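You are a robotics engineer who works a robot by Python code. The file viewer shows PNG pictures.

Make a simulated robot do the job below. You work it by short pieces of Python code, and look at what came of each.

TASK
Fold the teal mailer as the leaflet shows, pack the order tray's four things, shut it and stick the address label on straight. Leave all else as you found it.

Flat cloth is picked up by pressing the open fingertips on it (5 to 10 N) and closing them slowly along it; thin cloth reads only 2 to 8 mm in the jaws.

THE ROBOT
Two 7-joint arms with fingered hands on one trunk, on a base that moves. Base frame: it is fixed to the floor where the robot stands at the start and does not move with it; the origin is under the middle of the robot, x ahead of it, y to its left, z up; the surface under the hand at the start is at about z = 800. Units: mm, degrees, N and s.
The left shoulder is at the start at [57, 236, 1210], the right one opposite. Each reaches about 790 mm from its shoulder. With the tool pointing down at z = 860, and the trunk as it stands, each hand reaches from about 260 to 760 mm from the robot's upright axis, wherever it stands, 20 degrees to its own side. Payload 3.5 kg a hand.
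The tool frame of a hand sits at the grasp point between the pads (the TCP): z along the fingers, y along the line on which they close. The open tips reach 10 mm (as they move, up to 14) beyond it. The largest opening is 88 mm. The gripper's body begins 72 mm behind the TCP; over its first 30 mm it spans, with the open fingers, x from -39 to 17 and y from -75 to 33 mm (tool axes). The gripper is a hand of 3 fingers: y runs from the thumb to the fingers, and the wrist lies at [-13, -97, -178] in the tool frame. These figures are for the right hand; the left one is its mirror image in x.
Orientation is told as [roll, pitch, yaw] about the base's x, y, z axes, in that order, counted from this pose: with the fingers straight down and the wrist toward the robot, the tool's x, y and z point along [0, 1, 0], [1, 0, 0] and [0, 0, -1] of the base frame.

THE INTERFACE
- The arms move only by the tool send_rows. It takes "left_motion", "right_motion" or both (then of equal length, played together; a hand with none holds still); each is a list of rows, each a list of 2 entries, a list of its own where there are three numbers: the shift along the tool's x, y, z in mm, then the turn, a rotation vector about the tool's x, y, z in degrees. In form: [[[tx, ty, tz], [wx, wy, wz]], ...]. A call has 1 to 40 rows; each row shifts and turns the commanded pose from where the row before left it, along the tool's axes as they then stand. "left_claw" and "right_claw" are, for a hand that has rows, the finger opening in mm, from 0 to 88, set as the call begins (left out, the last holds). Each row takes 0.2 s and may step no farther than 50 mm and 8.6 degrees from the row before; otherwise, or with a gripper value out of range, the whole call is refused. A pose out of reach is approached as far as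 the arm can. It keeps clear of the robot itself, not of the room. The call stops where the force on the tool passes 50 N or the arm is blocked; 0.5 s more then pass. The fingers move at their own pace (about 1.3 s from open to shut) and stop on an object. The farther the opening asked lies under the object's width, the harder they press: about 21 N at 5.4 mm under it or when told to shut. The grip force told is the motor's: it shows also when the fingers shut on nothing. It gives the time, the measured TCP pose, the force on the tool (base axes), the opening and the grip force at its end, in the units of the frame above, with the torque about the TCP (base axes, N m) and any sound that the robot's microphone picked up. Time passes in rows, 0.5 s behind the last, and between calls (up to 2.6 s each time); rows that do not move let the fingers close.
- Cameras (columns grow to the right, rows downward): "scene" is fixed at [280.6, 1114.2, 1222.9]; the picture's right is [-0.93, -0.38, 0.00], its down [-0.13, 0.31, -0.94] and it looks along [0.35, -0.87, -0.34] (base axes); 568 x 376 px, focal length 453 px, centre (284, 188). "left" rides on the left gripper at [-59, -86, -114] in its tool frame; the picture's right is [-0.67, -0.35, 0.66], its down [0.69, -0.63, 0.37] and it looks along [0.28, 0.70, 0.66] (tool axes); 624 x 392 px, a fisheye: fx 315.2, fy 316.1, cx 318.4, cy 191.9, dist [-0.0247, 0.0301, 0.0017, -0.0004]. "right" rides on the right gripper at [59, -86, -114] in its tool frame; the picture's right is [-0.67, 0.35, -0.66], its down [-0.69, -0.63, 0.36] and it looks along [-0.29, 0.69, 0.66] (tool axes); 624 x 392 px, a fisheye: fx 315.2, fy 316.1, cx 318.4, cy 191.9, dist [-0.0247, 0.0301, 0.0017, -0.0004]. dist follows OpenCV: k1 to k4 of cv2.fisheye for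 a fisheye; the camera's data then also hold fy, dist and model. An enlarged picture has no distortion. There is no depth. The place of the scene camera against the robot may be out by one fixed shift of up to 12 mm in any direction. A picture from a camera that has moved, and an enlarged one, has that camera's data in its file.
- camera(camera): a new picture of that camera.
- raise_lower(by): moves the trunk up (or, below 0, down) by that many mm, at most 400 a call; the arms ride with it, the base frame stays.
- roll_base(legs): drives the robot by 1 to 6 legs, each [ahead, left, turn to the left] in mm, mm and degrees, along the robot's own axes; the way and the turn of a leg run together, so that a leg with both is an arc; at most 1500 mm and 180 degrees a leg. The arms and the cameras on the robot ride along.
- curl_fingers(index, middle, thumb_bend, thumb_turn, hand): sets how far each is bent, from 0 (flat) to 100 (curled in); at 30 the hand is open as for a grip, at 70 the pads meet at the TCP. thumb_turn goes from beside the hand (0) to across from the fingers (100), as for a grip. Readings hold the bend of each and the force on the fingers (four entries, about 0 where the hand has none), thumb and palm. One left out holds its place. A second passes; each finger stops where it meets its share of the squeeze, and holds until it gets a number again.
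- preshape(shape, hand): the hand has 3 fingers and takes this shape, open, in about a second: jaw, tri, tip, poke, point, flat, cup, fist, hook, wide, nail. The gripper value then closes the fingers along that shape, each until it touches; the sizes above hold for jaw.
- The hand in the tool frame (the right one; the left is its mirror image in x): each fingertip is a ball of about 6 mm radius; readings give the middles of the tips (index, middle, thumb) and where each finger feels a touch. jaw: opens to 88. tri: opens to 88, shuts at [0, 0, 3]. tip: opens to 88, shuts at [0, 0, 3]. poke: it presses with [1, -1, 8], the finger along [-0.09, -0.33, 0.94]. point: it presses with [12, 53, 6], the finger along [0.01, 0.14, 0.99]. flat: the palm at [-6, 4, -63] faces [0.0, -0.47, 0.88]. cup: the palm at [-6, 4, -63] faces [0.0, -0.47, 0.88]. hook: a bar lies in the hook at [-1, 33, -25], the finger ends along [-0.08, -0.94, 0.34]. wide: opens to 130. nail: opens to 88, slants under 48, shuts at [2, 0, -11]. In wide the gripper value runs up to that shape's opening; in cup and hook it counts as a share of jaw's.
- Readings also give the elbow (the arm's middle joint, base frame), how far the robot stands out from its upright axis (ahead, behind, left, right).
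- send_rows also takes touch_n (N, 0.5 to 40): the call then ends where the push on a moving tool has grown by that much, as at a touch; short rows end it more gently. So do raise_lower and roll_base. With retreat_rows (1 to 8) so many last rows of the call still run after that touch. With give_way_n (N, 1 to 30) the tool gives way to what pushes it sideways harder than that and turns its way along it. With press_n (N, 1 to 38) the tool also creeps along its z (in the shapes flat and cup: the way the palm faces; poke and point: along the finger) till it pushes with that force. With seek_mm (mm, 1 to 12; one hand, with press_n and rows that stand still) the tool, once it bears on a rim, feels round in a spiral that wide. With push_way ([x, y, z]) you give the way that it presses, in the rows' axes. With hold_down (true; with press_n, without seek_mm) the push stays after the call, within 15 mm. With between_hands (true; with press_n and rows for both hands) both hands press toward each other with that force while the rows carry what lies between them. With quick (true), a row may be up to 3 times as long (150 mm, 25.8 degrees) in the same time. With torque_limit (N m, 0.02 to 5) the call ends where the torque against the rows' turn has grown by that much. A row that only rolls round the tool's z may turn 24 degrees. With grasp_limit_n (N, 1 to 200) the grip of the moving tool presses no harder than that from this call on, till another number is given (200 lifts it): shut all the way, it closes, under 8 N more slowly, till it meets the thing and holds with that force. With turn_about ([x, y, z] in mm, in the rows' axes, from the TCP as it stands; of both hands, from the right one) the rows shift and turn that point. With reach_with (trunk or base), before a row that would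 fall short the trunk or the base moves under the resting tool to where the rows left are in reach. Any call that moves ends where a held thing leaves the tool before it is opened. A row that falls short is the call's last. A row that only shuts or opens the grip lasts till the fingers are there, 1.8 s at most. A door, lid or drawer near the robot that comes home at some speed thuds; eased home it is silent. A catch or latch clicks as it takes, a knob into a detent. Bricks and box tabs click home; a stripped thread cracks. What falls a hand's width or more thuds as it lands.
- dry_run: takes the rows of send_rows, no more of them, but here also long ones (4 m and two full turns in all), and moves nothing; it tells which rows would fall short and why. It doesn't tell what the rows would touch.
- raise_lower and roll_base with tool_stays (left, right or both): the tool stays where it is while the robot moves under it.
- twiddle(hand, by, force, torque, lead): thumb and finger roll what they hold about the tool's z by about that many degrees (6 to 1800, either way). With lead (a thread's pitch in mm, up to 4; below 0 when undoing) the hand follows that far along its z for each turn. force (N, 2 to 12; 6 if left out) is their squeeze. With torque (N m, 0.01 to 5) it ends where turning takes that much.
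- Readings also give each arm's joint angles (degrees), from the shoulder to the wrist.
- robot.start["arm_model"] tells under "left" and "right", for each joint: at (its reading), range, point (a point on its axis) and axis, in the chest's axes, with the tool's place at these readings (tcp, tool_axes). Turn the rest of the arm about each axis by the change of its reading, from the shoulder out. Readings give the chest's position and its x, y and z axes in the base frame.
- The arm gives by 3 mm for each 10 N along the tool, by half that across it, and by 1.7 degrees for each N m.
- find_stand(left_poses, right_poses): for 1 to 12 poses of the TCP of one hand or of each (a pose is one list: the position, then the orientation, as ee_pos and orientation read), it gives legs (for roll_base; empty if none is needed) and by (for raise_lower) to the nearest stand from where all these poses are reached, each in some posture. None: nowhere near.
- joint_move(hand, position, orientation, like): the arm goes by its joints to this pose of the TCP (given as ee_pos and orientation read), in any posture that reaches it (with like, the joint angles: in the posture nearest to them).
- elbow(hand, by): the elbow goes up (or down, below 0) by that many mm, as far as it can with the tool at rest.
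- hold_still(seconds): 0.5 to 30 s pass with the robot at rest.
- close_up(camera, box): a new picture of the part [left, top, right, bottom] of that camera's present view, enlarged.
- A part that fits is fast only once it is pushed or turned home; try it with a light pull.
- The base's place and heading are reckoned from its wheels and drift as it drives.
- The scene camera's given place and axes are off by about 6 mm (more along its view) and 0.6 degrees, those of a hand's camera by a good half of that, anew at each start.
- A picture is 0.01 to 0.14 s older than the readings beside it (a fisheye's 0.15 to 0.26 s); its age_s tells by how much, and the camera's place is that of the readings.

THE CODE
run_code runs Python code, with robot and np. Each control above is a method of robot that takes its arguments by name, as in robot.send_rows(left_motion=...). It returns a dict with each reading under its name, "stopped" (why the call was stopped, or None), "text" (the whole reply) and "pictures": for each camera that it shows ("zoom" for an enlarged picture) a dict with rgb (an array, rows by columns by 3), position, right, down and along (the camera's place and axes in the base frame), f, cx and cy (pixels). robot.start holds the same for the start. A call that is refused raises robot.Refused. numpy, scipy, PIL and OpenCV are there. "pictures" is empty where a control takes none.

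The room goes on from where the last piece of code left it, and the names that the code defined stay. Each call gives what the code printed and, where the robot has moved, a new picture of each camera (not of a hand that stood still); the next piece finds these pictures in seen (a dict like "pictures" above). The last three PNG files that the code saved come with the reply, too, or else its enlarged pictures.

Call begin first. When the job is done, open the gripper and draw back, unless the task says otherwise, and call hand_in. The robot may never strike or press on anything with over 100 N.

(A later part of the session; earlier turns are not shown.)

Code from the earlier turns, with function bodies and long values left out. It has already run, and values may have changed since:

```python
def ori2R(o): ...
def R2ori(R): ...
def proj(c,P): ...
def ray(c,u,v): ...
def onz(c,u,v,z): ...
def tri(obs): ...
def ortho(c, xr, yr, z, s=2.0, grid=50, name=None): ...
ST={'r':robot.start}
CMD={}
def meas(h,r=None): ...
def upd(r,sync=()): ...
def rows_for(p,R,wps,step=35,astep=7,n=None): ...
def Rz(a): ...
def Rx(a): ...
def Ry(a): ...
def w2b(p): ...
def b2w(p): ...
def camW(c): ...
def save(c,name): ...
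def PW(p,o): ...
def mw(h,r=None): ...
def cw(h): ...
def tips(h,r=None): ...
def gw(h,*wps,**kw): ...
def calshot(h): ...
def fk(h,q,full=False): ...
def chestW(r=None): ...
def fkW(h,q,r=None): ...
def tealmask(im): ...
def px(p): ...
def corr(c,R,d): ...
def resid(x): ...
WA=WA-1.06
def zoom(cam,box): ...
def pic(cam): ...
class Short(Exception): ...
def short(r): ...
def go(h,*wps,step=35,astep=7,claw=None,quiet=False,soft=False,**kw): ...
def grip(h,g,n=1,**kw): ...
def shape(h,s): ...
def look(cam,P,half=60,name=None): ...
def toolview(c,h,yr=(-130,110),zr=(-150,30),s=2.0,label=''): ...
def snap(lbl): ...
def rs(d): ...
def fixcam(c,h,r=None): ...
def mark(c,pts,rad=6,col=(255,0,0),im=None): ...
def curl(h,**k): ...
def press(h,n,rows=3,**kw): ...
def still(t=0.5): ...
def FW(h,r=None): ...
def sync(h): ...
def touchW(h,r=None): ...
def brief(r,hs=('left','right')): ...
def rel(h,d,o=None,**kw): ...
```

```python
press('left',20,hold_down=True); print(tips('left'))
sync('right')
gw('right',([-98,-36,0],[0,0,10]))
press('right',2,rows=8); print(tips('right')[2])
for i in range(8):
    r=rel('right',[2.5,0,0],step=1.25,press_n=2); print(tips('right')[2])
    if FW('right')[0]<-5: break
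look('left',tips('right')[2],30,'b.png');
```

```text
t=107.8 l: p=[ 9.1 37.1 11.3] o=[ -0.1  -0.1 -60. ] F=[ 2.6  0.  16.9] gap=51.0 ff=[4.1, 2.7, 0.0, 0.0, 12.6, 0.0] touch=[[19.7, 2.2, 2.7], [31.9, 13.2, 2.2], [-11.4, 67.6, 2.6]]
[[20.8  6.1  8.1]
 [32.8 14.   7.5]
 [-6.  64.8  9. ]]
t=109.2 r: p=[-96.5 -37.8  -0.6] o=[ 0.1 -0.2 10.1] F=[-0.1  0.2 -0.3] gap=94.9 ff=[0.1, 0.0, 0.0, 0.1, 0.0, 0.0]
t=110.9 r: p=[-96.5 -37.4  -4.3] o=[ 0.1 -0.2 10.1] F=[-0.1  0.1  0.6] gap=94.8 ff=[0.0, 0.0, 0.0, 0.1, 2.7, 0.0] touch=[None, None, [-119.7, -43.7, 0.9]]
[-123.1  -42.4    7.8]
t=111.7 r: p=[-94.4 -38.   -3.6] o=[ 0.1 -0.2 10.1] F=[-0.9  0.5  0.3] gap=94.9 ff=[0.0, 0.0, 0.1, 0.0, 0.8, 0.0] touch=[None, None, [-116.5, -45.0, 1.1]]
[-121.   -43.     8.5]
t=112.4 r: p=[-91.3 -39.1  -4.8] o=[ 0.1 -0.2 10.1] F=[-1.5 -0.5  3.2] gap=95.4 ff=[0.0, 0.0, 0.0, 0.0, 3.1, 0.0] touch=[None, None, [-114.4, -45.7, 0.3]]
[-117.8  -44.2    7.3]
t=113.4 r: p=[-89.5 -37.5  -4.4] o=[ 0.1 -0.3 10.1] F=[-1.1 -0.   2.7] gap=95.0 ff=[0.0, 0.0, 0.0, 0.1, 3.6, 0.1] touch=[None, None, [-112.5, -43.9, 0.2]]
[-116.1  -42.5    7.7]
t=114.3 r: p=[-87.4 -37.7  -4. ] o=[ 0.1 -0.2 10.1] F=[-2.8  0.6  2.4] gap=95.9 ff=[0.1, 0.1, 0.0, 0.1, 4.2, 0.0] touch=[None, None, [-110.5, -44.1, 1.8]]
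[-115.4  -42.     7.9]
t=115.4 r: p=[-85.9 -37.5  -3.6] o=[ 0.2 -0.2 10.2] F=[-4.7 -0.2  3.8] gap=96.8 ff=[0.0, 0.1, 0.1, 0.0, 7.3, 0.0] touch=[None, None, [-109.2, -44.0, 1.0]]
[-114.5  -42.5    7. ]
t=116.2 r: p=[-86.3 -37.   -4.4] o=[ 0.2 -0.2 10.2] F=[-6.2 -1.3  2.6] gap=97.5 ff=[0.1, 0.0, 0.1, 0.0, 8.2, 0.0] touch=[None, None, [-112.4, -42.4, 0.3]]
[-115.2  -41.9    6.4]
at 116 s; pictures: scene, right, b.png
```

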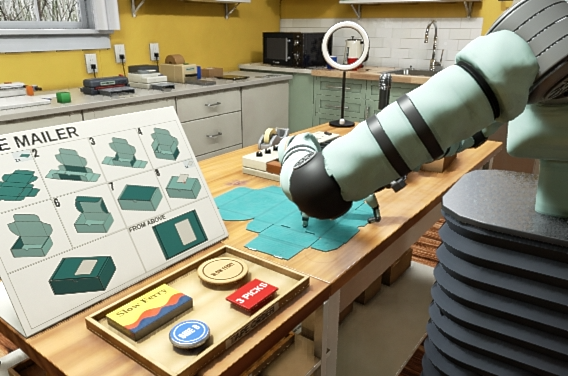

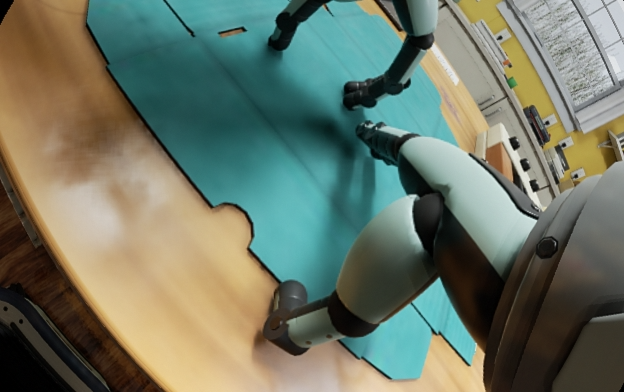

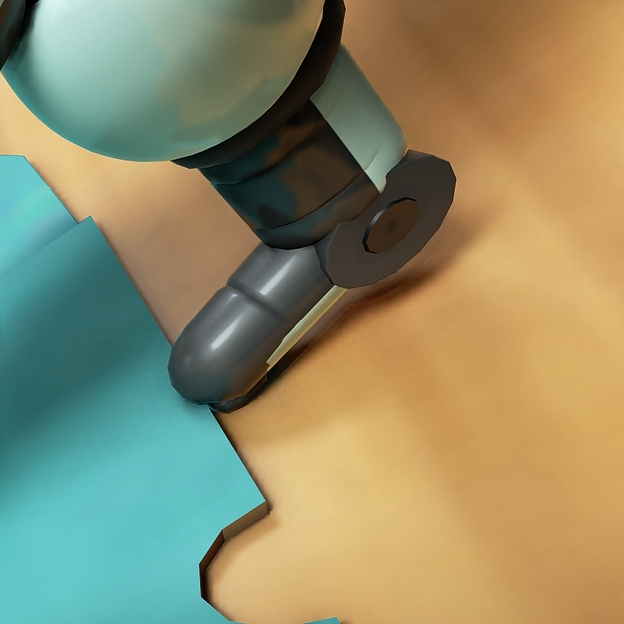

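```python
ims=[]
for i in range(4):
    rel('right',[0.7,0,2],step=1); print(tips('right')[2],FW('left'))
    ims.append(look('left',tips('right')[2],25)['rgb'])
save(np.vstack([np.hstack(ims[:2]),np.hstack(ims[2:])]),'a.png')
look('right',[-110,0,2],25,'b.png');
```

```text
t=117.1 r: p=[-84.6 -37.2  -2.1] o=[ 0.2 -0.2 10.2] F=[-7.2 -1.8 -0.6] gap=97.7 ff=[0.0, 0.0, 0.1, 0.0, 7.0, 0.1] touch=[None, None, [-110.2, -42.4, 3.0]]
[-113.8  -41.2    8.8] [ 2.3  1.5 20.2]
t=117.9 r: p=[-83.2 -37.3  -1.6] o=[ 0.2 -0.2 10.2] F=[-6.8 -1.2 -0.9] gap=97.8 ff=[0.0, 0.0, 0.0, 0.0, 7.0, 0.0] touch=[None, None, [-109.7, -42.9, 3.0]]
[-112.4  -42.1    7.9] [ 3.1  0.4 21.2]
t=118.9 r: p=[-82.3 -38.5   2.1] o=[ 0.1 -0.2 10.1] F=[-6.  -0.6 -1.8] gap=98.5 ff=[0.1, 0.1, 0.0, 0.1, 6.8, 0.0] touch=[None, None, [-108.6, -44.3, 5.7]]
[-111.5  -43.2   11.6] [ 4.   1.7 21.7]
t=119.7 r: p=[-80.9 -38.3   3.1] o=[ 0.1 -0.2 10.1] F=[-8.3 -1.6 -1.4] gap=98.9 ff=[0.1, 0.1, 0.0, 0.1, 8.6, 0.0] touch=[None, None, [-108.5, -43.8, 5.8]]
[-112.2  -42.6   12.7] [ 3.4  1.  21. ]
at 120 s; pictures: scene, right, a.png, b.png
```

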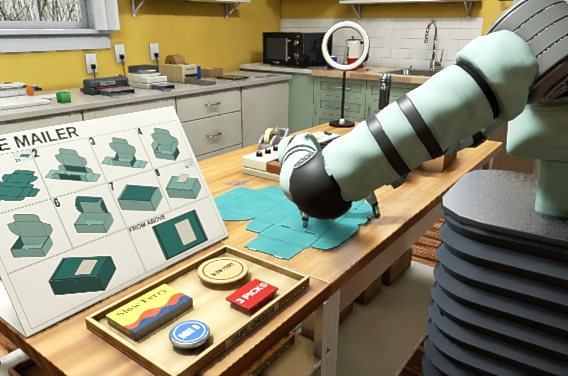

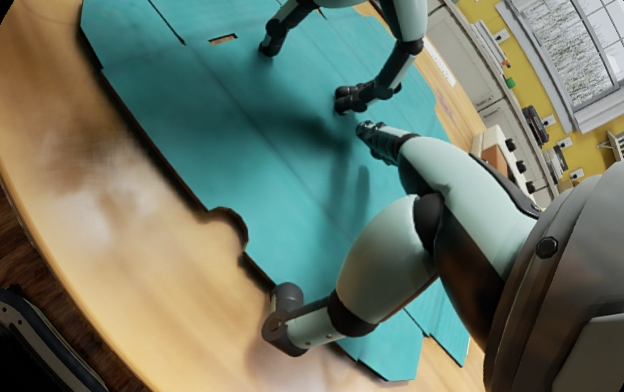

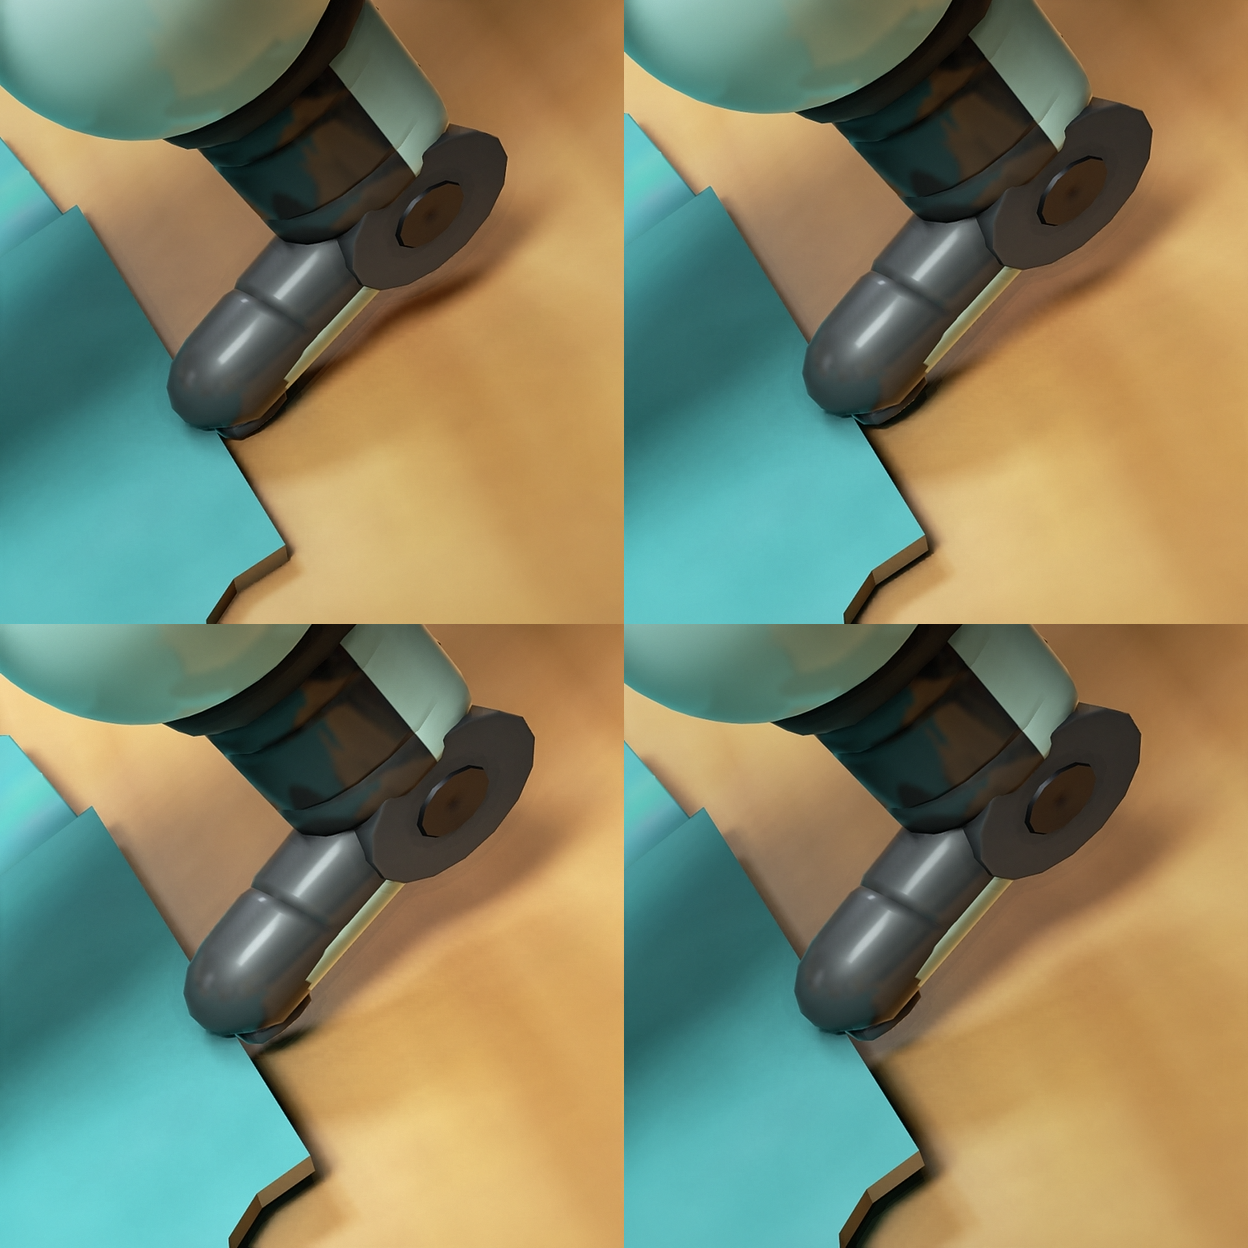

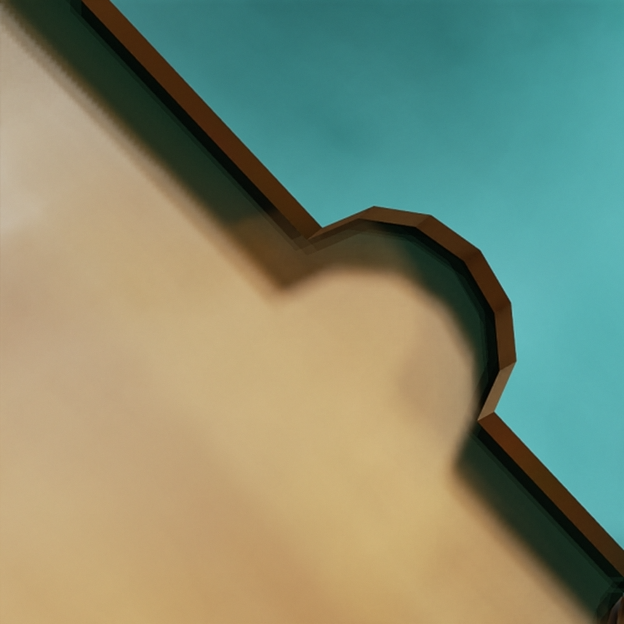

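```python
for i in range(6):
    z0=tips('right')[2][2]-7
    r=rel('right',[2.5*z0/55+(0.5 if FW('right')[0]>-7 else 0),0,2.5],step=1.3); print(tips('right')[2],FW('left'))
    if FW('right')[0]>-2: break
look('left',tips('right')[2],30,'a.png');look('scene',[-90,-60,0],45,'b.png');
```

```text
t=120.5 r: p=[-81.7 -37.9   5.3] o=[ 0.2 -0.2 10.1] F=[-7.5 -1.4 -0.4] gap=98.7 ff=[0.0, 0.1, 0.0, 0.0, 7.5, 0.1] touch=[None, None, [-108.6, -44.5, 8.8]]
[-113.   -42.2   14.9] [ 3.9  1.2 19.2]
t=121.2 r: p=[-82.2 -37.5   7. ] o=[ 0.2 -0.3 10.1] F=[-6.6 -1.5 -0.6] gap=98.7 ff=[0.1, 0.0, 0.1, 0.0, 6.7, 0.0] touch=[None, None, [-109.1, -43.8, 9.5]]
[-113.5  -41.8   16.5] [ 4.1  1.2 21.1]
t=122.3 r: p=[-78.6 -36.3  12.5] o=[ 0.1 -0.3 10.1] F=[0.2 0.1 0.4] gap=95.2 ff=[0.0, 0.1, 0.1, 0.0, 0.0, 0.0]
[-106.2  -39.3   24.9] [ 3.   0.2 18.4]
at 122 s; pictures: scene, right, a.png, b.png
```

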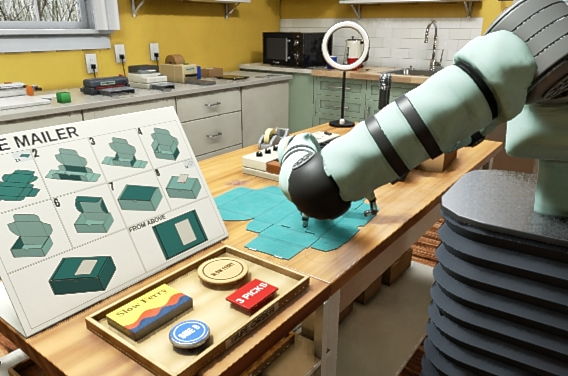

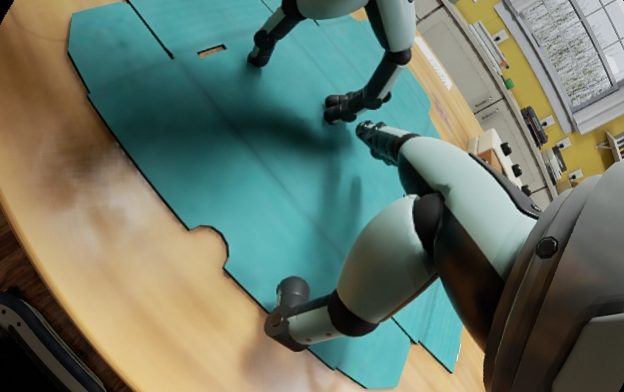

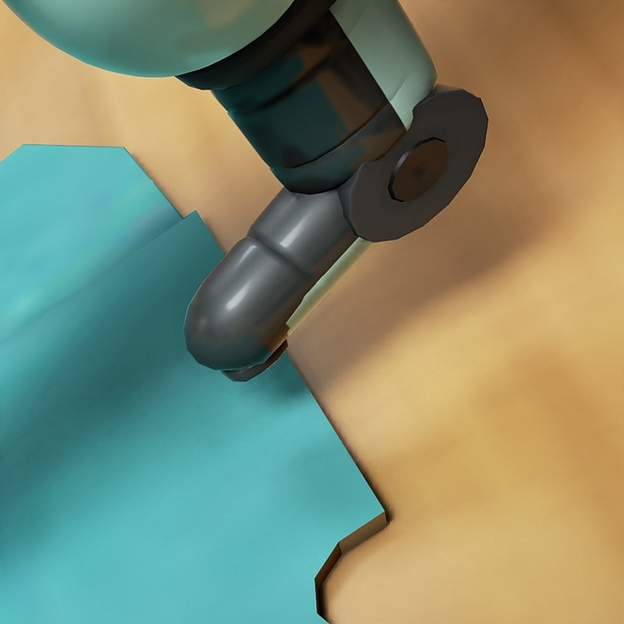

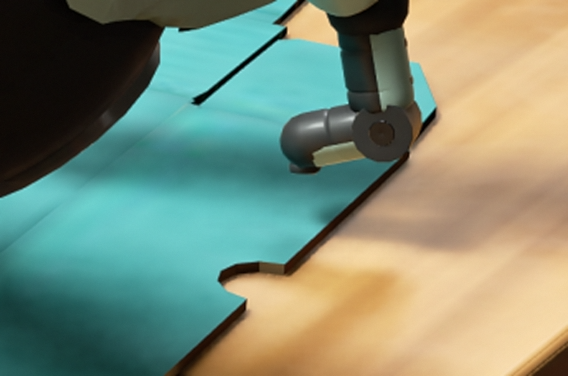

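```python
def pose_at(P,R,tp): return (np.asarray(P,float)-R@np.asarray(tp,float),R)
def dry(h,wps,**k):
    rows,_=rows_for(*CMD[h],[PW(*w) for w in wps],**k)
    r=robot.dry_run(**{h+'_motion':rows[:40]}); print(len(rows),r['text'][:600]); return r
def gseq(h,wps,**kw):
    # one row per waypoint where the steps allow
    return gw(h,*wps,step=48,astep=8.4,**kw)
sync('right')
gw('right',([-100,-38,14],[0,0,10]),([-100,-38,0],[0,0,10]),quiet=True)
press('right',1.5,rows=8); print(tips('right')[2])
r=rel('right',[16,0,0],step=2,touch_n=4); print(tips('right')[2])
ET=np.array([0.5,-23.3,-6.5])
p,R=cw('right'); E0=p+R@ET; print(E0)
def scoop(E0,th1=36,ph1=-38,pre=2.5):
    C=E0+np.array([54.5,0,0]); out=[]
    for th in np.arange(3,th1+.1,3):
        rad=54.5-pre
        P=C+rad*np.array([-np.cos(np.radians(th)),0,np.sin(np.radians(th))])
        out.append(pose_at(P,Ry(max(ph1,-2.1*th))@ori2R([0,0,10]),ET))
    return out
dry('right',scoop(E0),step=48,astep=8.4);
```

```text
t=125.3 r: p=[-99.  -39.3  -4.6] o=[-0.1  0.2 10. ] F=[ 0.1 -0.1  0.1] gap=95.1 ff=[0.0, 0.1, 0.0, 0.1, 0.2, 0.1]
[-125.7  -43.9    6.9]
t=127.6 STOP=stopped in row 8 (right hand): the force on the tool changed by as much as was asked; the commanded pose now l r: p=[-86.1 -38.8  -4.7] o=[-0.1  0.2 10. ] F=[-2.1  0.6  0.9] gap=96.0 ff=[0.0, 0.0, 0.0, 0.0, 1.6, 0.0] touch=[None, None, [-109.9, -43.6, 3.3]]
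[-113.5  -42.4    7.2]
[-109.1  -42.3    1.9]
12 every row is in reach
right fingertips at the last pose, as now bent (base frame): [[535.0, 151.0, 907.0], [543.0, 132.0, 909.0], [453.0, 142.0, 834.0]]
at 128 s; pictures: scene, right
```

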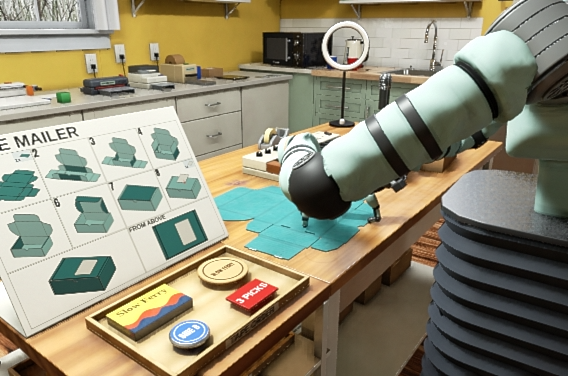

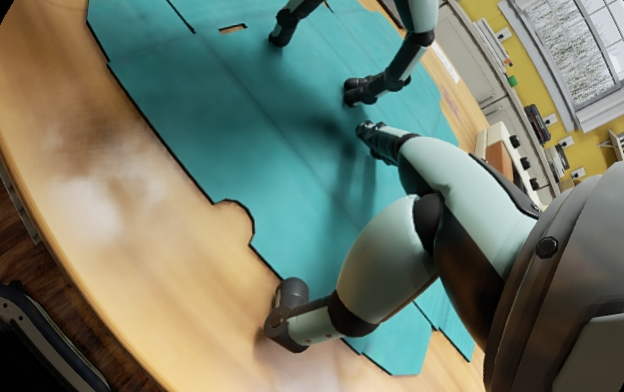

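```python
def scoop(E0,th1=36,ph1=-38,rad=52):
    C=E0+np.array([56.5,0,0]); out=[]
    for th in np.arange(0,th1+.1,3):
        P=C+rad*np.array([-np.cos(np.radians(th)),0,np.sin(np.radians(th))])
        out.append(pose_at(P,Ry(max(ph1,-2.1*th))@ori2R([0,0,10]),ET))
    return out
sc=scoop(E0); gseq('right',[sc[0]]+sc); print(tips('right')[2],FW('left'))
look('left',tips('right')[2],45,'a.png');look('scene',[-80,-40,20],60,'b.png');
```

```text
t=130.6 r: p=[-70.9 -38.3  40.4] o=[ -7.4 -37.1  12.5] F=[-0.5 -0.3  0.3] gap=95.3 ff=[0.1, 0.0, 0.0, 0.1, 0.0, 0.0]
[-99.  -42.7  33.5] [ 3.1  0.2 19.3]
at 131 s; pictures: scene, right, a.png, b.png
```

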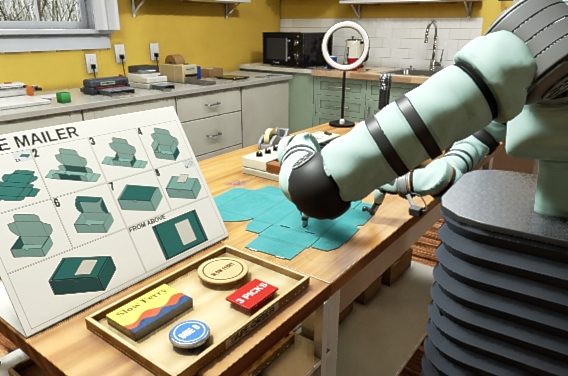

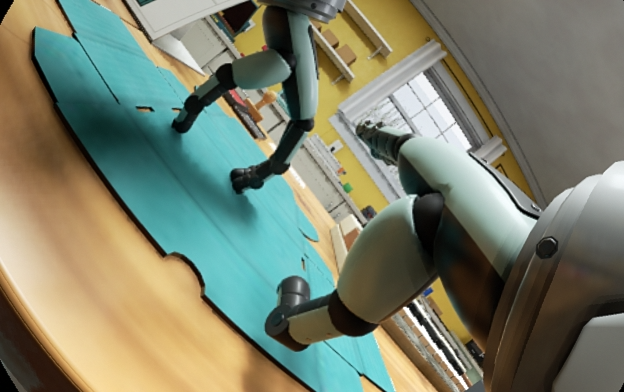

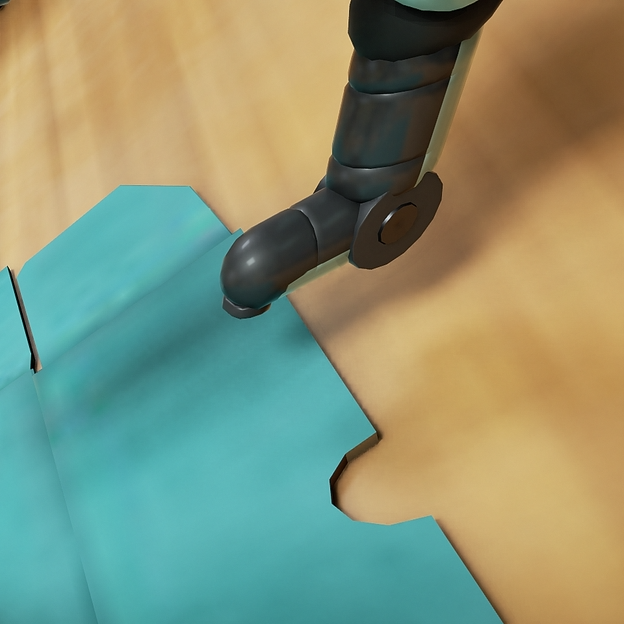

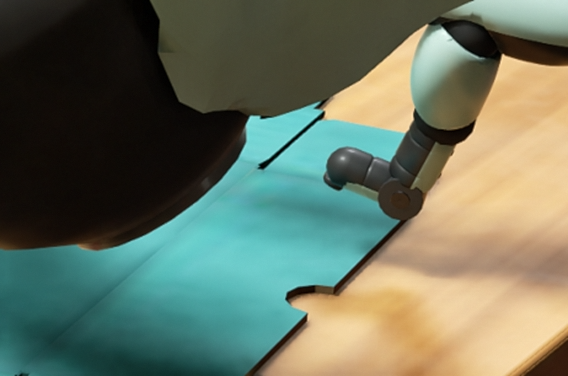

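```python
gw('right',([-85,-38,45],[0,0,10]),quiet=True)
shape('right','jaw'); grip('right',88); curl('right',index=0,middle=0); still(1); sync('right')
FT_=np.array(ST['r']['right_fingertips']); print(FT_,ST['r']['right_bend']); TB=FT_[2]
gw('right',pose_at([-125,-42,14],ori2R([0,0,10]),TB))
press('right',1.5,rows=12); print(tips('right'))
r=rel('right',[0,0,0.8],quiet=True)
r=rel('right',[16,0,0],step=2,touch_n=4); print(tips('right')[2])
look('left',tips('right')[2],25,'a.png');look('scene',tips('right')[2],30,'b.png');
```

```text
right jaw [[4.9, 50.1, 2.4], [-9.2, 53.1, 2.9], [-1.1, -47.4, 2.2]] [31.0, 28.0, 33.0, 100.0] 83.1
right [[8.0, 65.2, -5.0], [-8.6, 83.0, -12.3], [0.9, -49.7, 0.9]] [16.0, 5.0, 34.0, 98.0] [0.0, 0.1, 0.0, 0.0, 0.0, 0.0]
[[  9.6  80.1 -19. ]
 [ -9.6  88.7 -17.1]
 [  0.9 -49.7   0.9]] [0.0, 0.0, 31.0, 99.0]
t=137.1 r: p=[-75.9 -37.   15.3] o=[-0.2  0.2  9.7] F=[ 0.6 -0.5 -1. ] gap=119.6 ff=[0.0, 0.0, 0.0, 0.0, 0.0, 0.0]
t=139.6 r: p=[-76.  -36.    9.4] o=[-0.2  0.2  9.7] F=[ 0.  -0.2 -0.1] gap=119.9 ff=[0.1, 0.0, 0.0, 0.0, 0.0, 0.1]
[[   2.4  -12.7   31.8]
 [  13.1  -30.5   26.2]
 [-125.1  -43.4    8.7]]
t=142.2 r: p=[-59.4 -33.7   9.6] o=[-0.1  0.2  9.7] F=[0.3 0.4 0.1] gap=120.0 ff=[0.0, 0.0, 0.0, 0.0, 0.0, 0.0]
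[-109.7  -41.4    9.5]
at 142 s; pictures: scene, right, a.png, b.png
```

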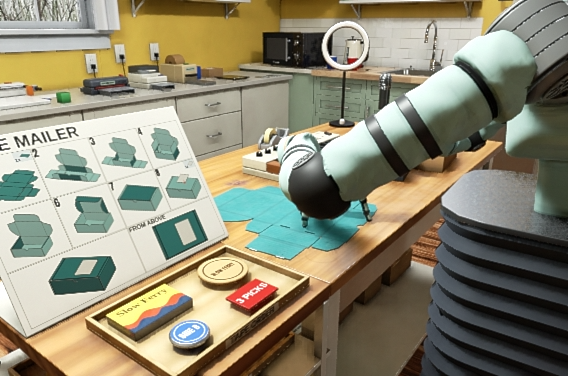

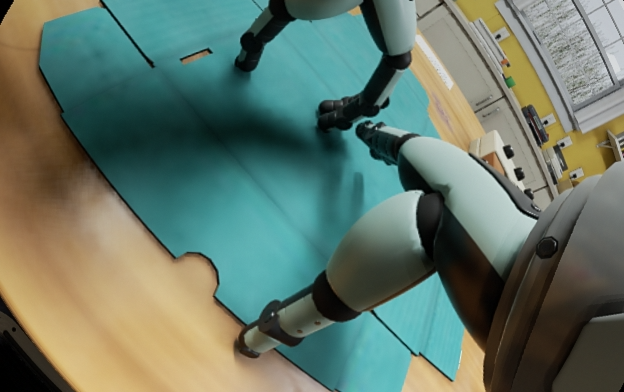

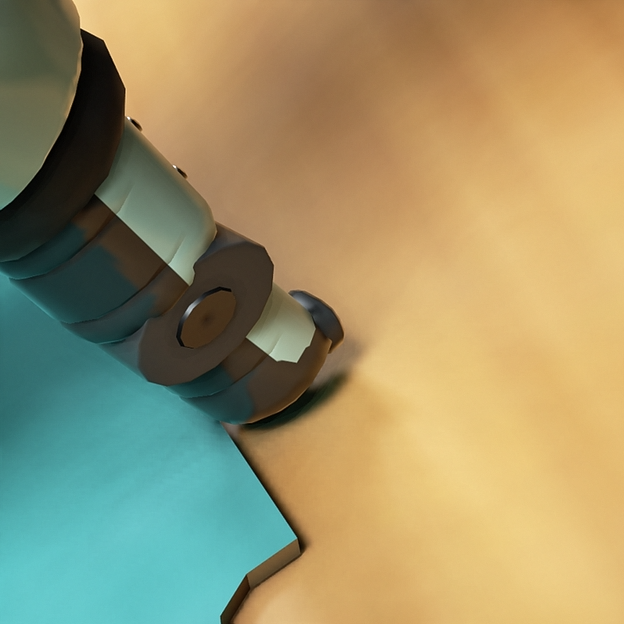

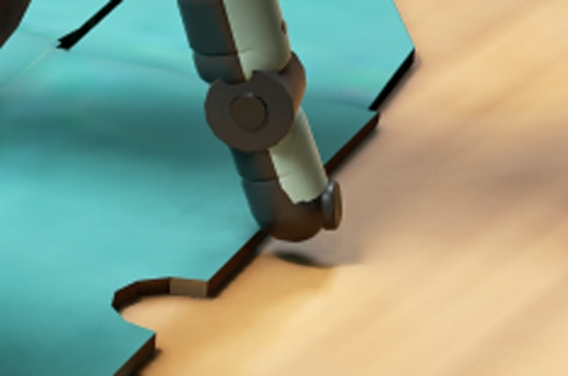

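```python
def ff(h): 
    f=ST['r'][h+'_finger forces']; return np.array([f[0],f[1],f[4]])
def creep(h,d,n,thr=0.6,fing=(0,1,2),verbose=False):
    for i in range(n):
        r=rel(h,d,quiet=True)
        if verbose: brief(r,(h,))
        if ff(h)[list(fing)].max()>thr: brief(r,(h,)); print(' tips',tips(h)[list(fing)]); return True
    brief(r,(h,)); print(' no touch; tips',tips(h)[list(fing)]); return False
rel('right',[-9,0,0],quiet=True)
creep('right',[0,0,-0.7],10,fing=(2,))
rel('right',[0,0,0.4],quiet=True)
creep('right',[1,0,0],12,thr=2.5,fing=(2,),verbose=True)
look('left',tips('right')[2],25,'a.png');look('scene',tips('right')[2],30,'b.png');
```

```text
t=145.5 r: p=[-69.4 -35.2   5.9] o=[-0.2  0.2  9.7] F=[1.3 0.3 0.8] gap=120.0 ff=[0.0, 0.0, 0.1, 0.0, 1.0, 0.0] touch=[None, None, [-119.8, -43.9, -0.7]]
 tips [[-119.7  -42.8    5.8]]
t=146.8 r: p=[-66.1 -36.8   7.2] o=[-0.2  0.3  9.7] F=[-0.2 -0.   1. ] gap=120.0 ff=[0.0, 0.0, 0.0, 0.0, 1.0, 0.1] touch=[None, None, [-116.1, -45.8, -0.1]]
t=147.3 r: p=[-64.4 -36.4   6.8] o=[-0.2  0.2  9.7] F=[-0.8  0.4  1.2] gap=120.0 ff=[0.0, 0.0, 0.0, 0.1, 0.5, 0.1] touch=[None, None, [-114.3, -45.3, 0.4]]
t=147.8 r: p=[-64.7 -36.2   7.2] o=[-0.2  0.2  9.7] F=[-0.5  1.   0.7] gap=120.0 ff=[0.0, 0.1, 0.0, 0.0, 0.4, 0.0] touch=[None, None, [-115.3, -44.9, 0.1]]
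t=148.3 r: p=[-63.3 -35.7   7. ] o=[-0.2  0.2  9.7] F=[-0.6 -0.9 -0.1] gap=120.0 ff=[0.0, 0.0, 0.0, 0.0, 0.4, 0.0] touch=[None, None, [-113.6, -44.2, -0.0]]
t=148.8 r: p=[-60.9 -35.2   7.2] o=[-0.2  0.3  9.7] F=[-0.6 -1.3  0.6] gap=120.5 ff=[0.0, 0.0, 0.0, 0.0, 1.1, 0.0] touch=[None, None, [-110.9, -43.6, 1.3]]
t=149.4 r: p=[-59.8 -35.5   6.4] o=[-0.2  0.3  9.7] F=[-1.   0.2  0.8] gap=121.2 ff=[0.1, 0.1, 0.0, 0.1, 1.2, 0.0] touch=[None, None, [-110.5, -43.9, 1.3]]
t=149.8 r: p=[-59.9 -35.5   6.6] o=[-0.1  0.3  9.7] F=[0.3 0.2 0.4] gap=121.2 ff=[0.0, 0.0, 0.0, 0.1, 1.0, 0.0] touch=[None, None, [-109.9, -44.2, 1.7]]
t=150.2 r: p=[-59.1 -35.7   6.4] o=[-0.1  0.3  9.7] F=[-1.1 -0.1 -0.3] gap=121.3 ff=[0.0, 0.0, 0.0, 0.0, 1.5, 0.0] touch=[None, None, [-107.1, -44.4, 2.1]]
t=150.7 r: p=[-59.9 -34.5   5.3] o=[-0.1  0.2  9.7] F=[-1.9  0.5  1.6] gap=121.8 ff=[0.1, 0.0, 0.0, 0.0, 2.2, 0.0] touch=[None, None, [-107.9, -43.5, 1.7]]
t=151.1 r: p=[-57.1 -34.8   6.1] o=[-0.2  0.3  9.7] F=[-2.1  0.   1.6] gap=121.9 ff=[0.0, 0.0, 0.0, 0.0, 1.9, 0.1] touch=[None, None, [-106.1, -43.8, 3.0]]
t=151.4 r: p=[-56.6 -37.3   6.4] o=[-0.1  0.3  9.7] F=[-1.9 -1.2  0. ] gap=122.7 ff=[0.0, 0.0, 0.0, 0.0, 2.1, 0.0] touch=[None, None, [-105.7, -45.6, 3.9]]
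t=151.9 r: p=[-55.3 -36.3   7. ] o=[-0.2  0.2  9.7] F=[-1.7 -1.4  0.5] gap=123.0 ff=[0.0, 0.0, 0.0, 0.1, 2.1, 0.1] touch=[None, None, [-104.7, -45.0, 3.3]]
t=151.9 r: p=[-55.3 -36.3   7. ] o=[-0.2  0.2  9.7] F=[-1.7 -1.4  0.5] gap=123.0 ff=[0.0, 0.0, 0.0, 0.1, 2.1, 0.1] touch=[None, None, [-104.7, -45.0, 3.3]]
 no touch; tips [[-109.2  -44.2    7. ]]
at 152 s; pictures: scene, right, a.png, b.png
```

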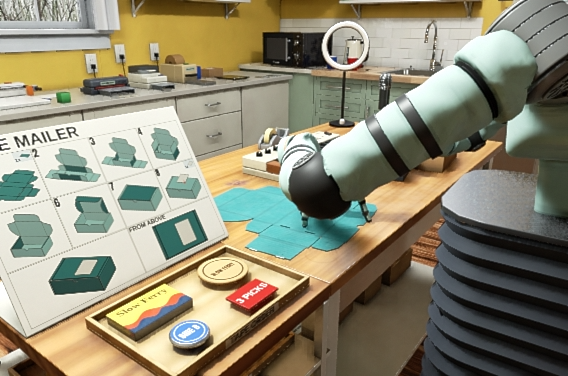

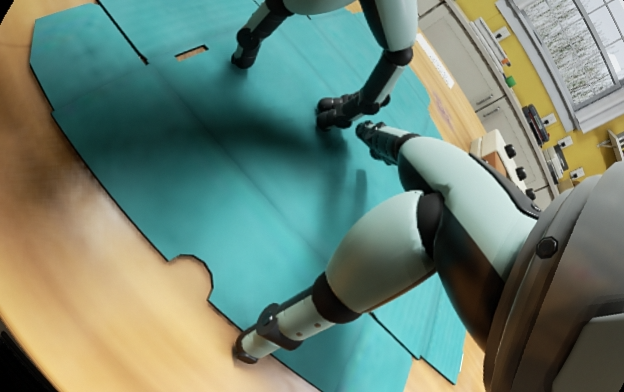

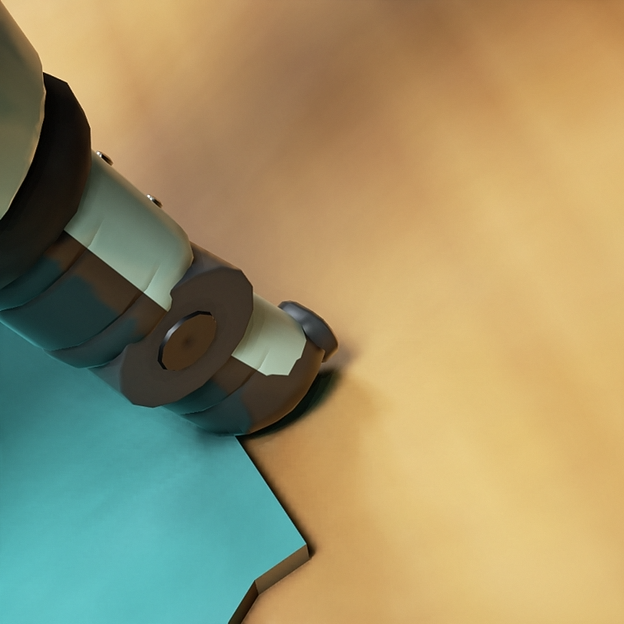

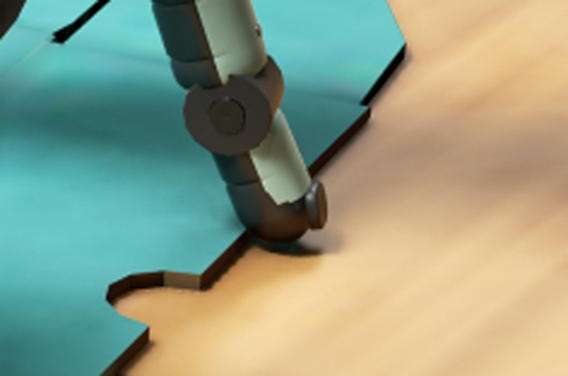

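```python
r=still(); print(r['text']); print(tips('left'))
ortho(pic('left'),(-140,80),(-160,120),2.2,3,10,'c.png');
```

```text
time: 152.4
left_ee_pos: [581.2, 194.2, 813.3]
left_orientation: [-0.1, -0.1, -73.0]
left_force: [3.6, -0.1, 19.3]
left_mean force: [3.01, -0.46, 18.55]
left_still pressing with: 20
left_torque: [0.21, 0.05, 0.05]
left_finger_gap: 51.3
left_gripper_force: 0.2
left_shape: jaw
left_bend: [45.0, 46.0, 48.0, 100.0]
left_finger forces: [4.0, 2.6, 0.1, 0.1, 12.4, 0.0]
left_fingertips: [[-4.8, 33.6, 3.2], [8.8, 31.8, 3.0], [2.4, -32.1, 2.2]]
left_touch: [[-7.6, 36.2, 9.9], [8.2, 32.3, 9.4], [-0.8, -35.9, 8.6]]
left_joint angles: [48.1, 34.0, -57.4, 89.6, 72.8, -57.8, 10.2]
left_elbow: [436.8, 548.4, 1025.2]
right_ee_pos: [501.4, 136.6, 807.5]
right_orientation: [-0.2, 0.2, -3.2]
right_force: [-1.5, 0.2, 0.5]
right_mean force: [-2.1, 0.45, 0.94]
right_torque: [-0.01, 0.06, -0.01]
right_finger_gap: 123.0
right_gripper_force: 0.7
right_shape: fingers
right_bend: [0.0, 0.0, 26.0, 99.0]
right_finger forces: [0.1, 0.0, 0.0, 0.0, 1.6, 0.1]
right_fingertips: [[9.7, 81.1, -22.7], [-9.6, 88.7, -17.1], [1.2, -54.5, 0.2]]
right_touch: [-, -, [0.1, -51.1, 4.7]]
right_joint angles: [37.5, 27.3, -61.2, 109.3, 37.6, -98.1, 96.3]
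right_elbow: [255.6, -117.2, 971.6]
trunk travel left (down, up): [-276.0, 179.0]
robot x, y, heading: [105.9, 257.8, -11.9]
stands out: [521.0, 249.0, 427.0, 398.0]
chest position: [102.2, 257.1, 1199.9]
chest axes: [[0.975, -0.2047, -0.0863], [0.2054, 0.9787, 0.0], [0.0844, -0.0177, 0.9963]]
[[22.5  5.7 10.2]
 [33.4 14.  10.3]
 [-3.9 66.2 11. ]]
at 152 s; pictures: scene, c.png
```

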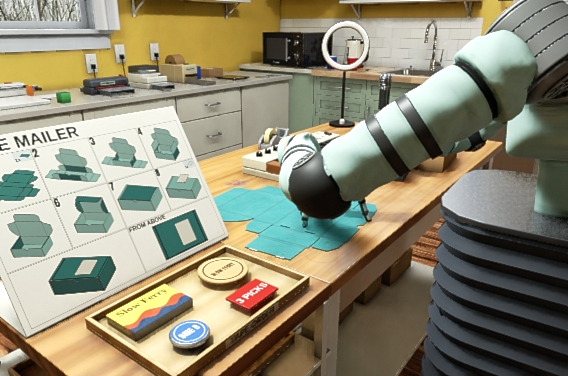

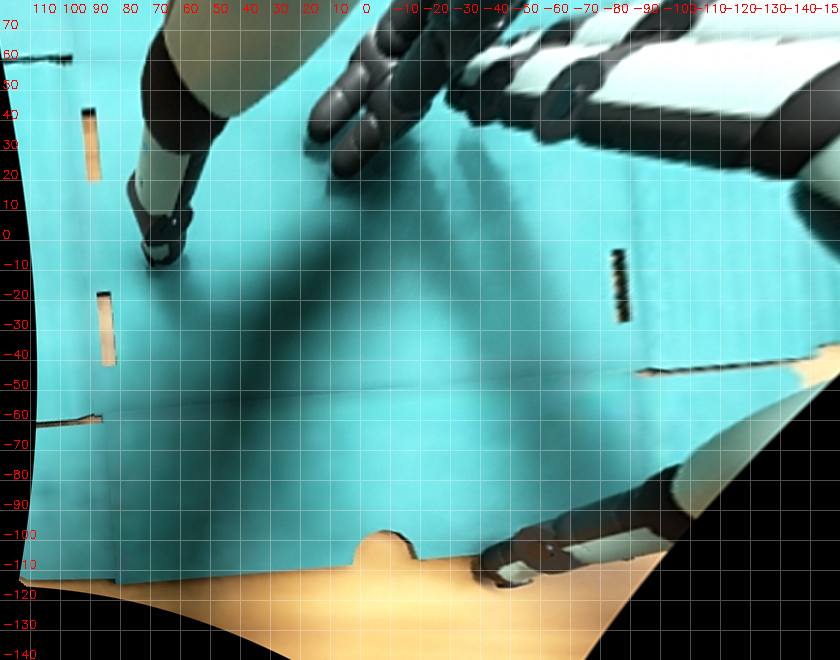

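```python
rel('right',[-8,0,10],quiet=True)
gw('right',([-90,-130,110],[0,10,0]))
sync('left'); rel('left',[0,0,30],quiet=True)
shape('left','wide'); r=grip('left',105,n=3); print(r['left_fingertips'],r['left_bend'])
sync('left'); gw('left',([10,10,40],[0,0,-75]))
still()
cr=pic('right'); ortho(cr,(-220,80),(-240,160),0,2.5,20,'a.png')
cl=pic('left'); ortho(cl,(-220,80),(-240,160),0,2.5,20,'b.png');
```

```text
t=154.5 r: p=[ -90.9 -132.8  110.3] o=[0.4 9.6 0.2] F=[-0.5 -1.3 -0.3] gap=119.8 ff=[0.1, 0.0, 0.0, 0.0, 0.0, 0.1]
left wide [[-5.3, 68.9, -11.6], [9.4, 66.3, -8.0], [0.7, -69.3, -11.3]] [14.0, 19.0, 0.0, 100.0] 127.5
[[-4.8, 57.9, -2.7], [8.9, 57.9, -1.0], [-0.9, -58.2, -3.5]] [25.0, 25.0, 0.0, 100.0]
t=159.6 l: p=[10.3  8.2 40.9] o=[  0.2  -0.2 -75. ] F=[ 0.6  0.4 -0.8] gap=106.4 ff=[0.0, 0.0, 0.0, 0.0, 0.0, 0.1]
at 160 s; pictures: scene, right, left, a.png, b.png
```

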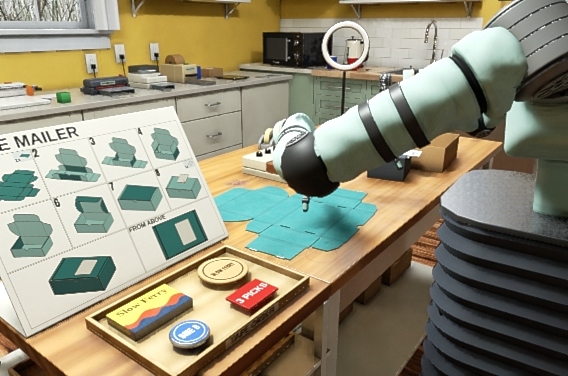

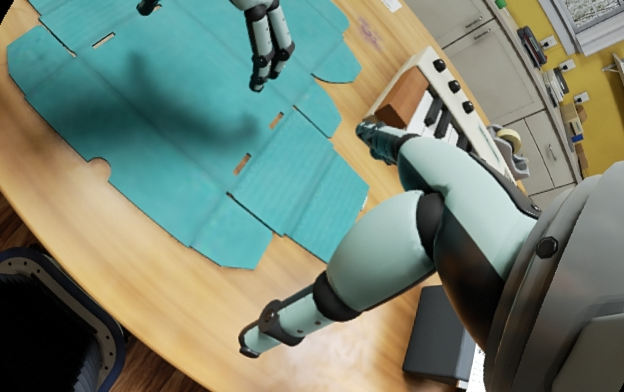

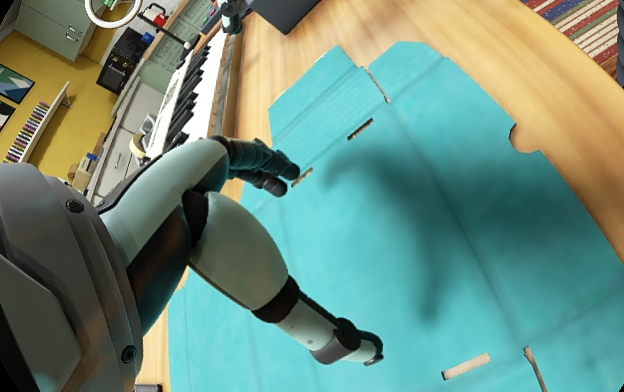

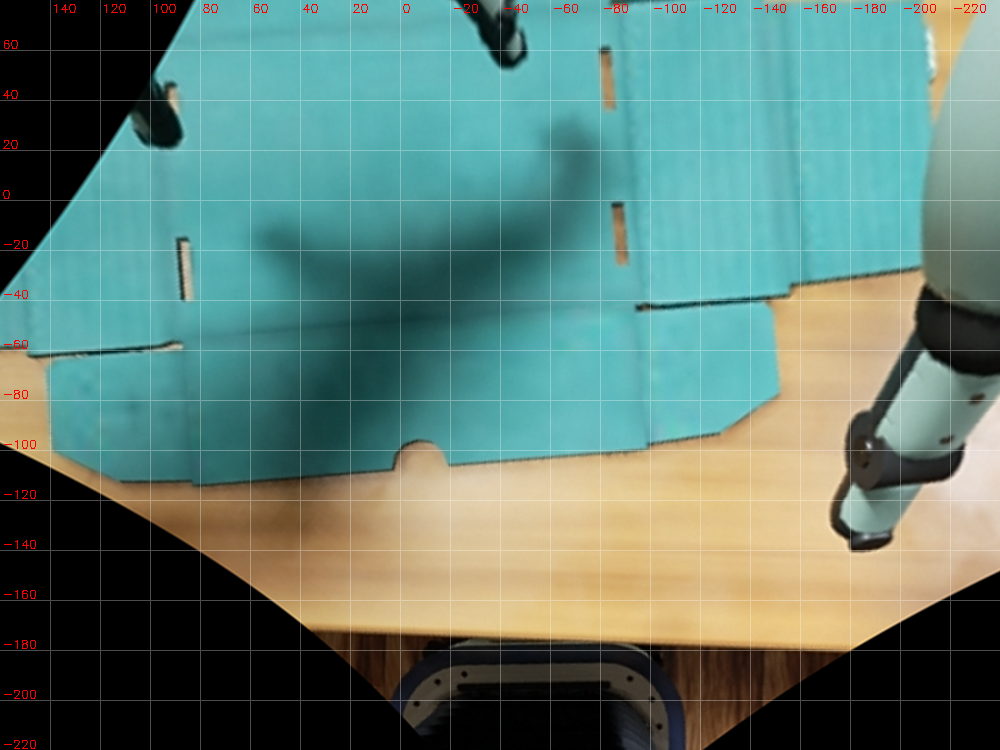

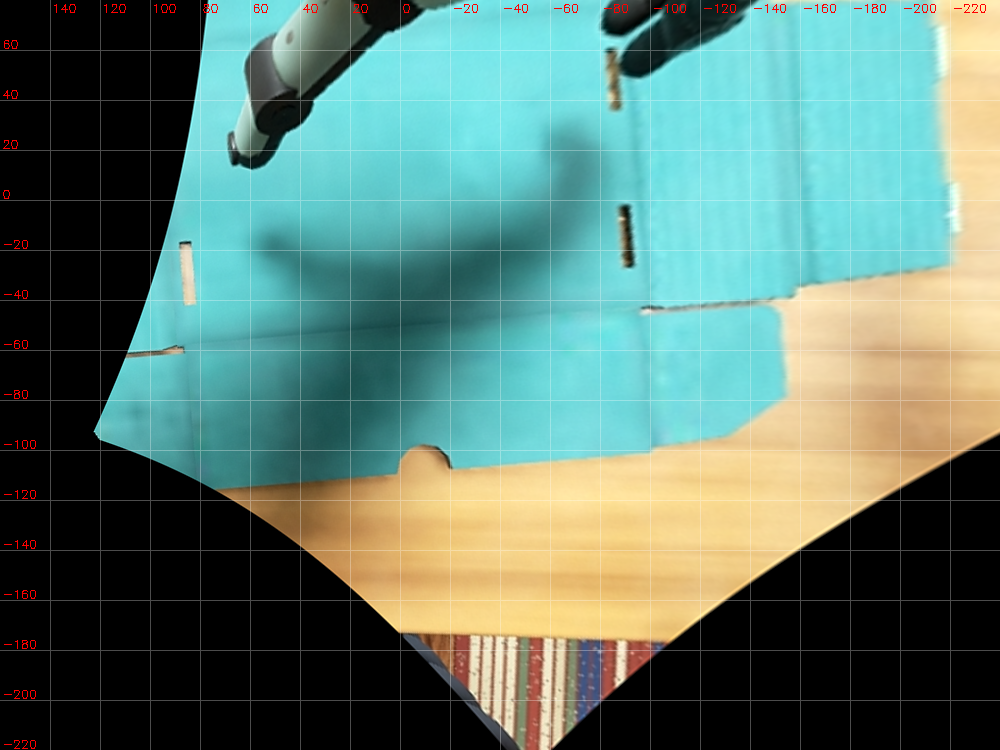

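```python
gw('left',([12,10,8],[0,0,-70]),quiet=True)
press('left',6,rows=8); print(tips('left'),ST['r']['left_fingertips'],ST['r'].get('left_touch'))
p,R=cw('left')
gw('left',(p+[-90,-11,0],Rz(-4.7)@R),step=6,press_n=6); print(tips('left'))
still()
cr=pic('right'); ortho(cr,(-220,80),(-240,160),2.2,2.5,20,'a.png');
```

```text
t=162.9 l: p=[13.   8.5  7.2] o=[  0.   -0.1 -69.9] F=[-0.2  1.   4.9] gap=103.9 ff=[0.9, 2.6, 0.0, 0.0, 5.6, 0.0] touch=[[26.9, -43.7, 3.6], [40.9, -44.9, 3.4], [-5.7, 62.1, 2.7]]
[[ 26.2 -42.4   8.3]
 [ 42.5 -43.    9.5]
 [ -5.2  59.3   8.6]] [[-5.1, 52.3, -1.0], [10.0, 58.5, -2.2], [0.3, -54.0, -1.5]] [[-4.9, 53.7, 3.7], [7.9, 59.7, 3.9], [0.8, -56.8, 4.4]]
t=166.5 l: p=[-76.3  -1.9   6.4] o=[  0.1  -0.6 -74.5] F=[2.1 0.9 5.5] gap=104.5 ff=[0.1, 4.0, 0.0, 0.0, 1.1, 0.0] touch=[None, [-50.2, -60.5, 3.4], [-90.7, 54.5, 2.9]]
[[-65.9 -58.2   8.2]
 [-50.  -56.4   9.2]
 [-91.1  54.4   8.7]]
at 167 s; pictures: scene, left, a.png
```

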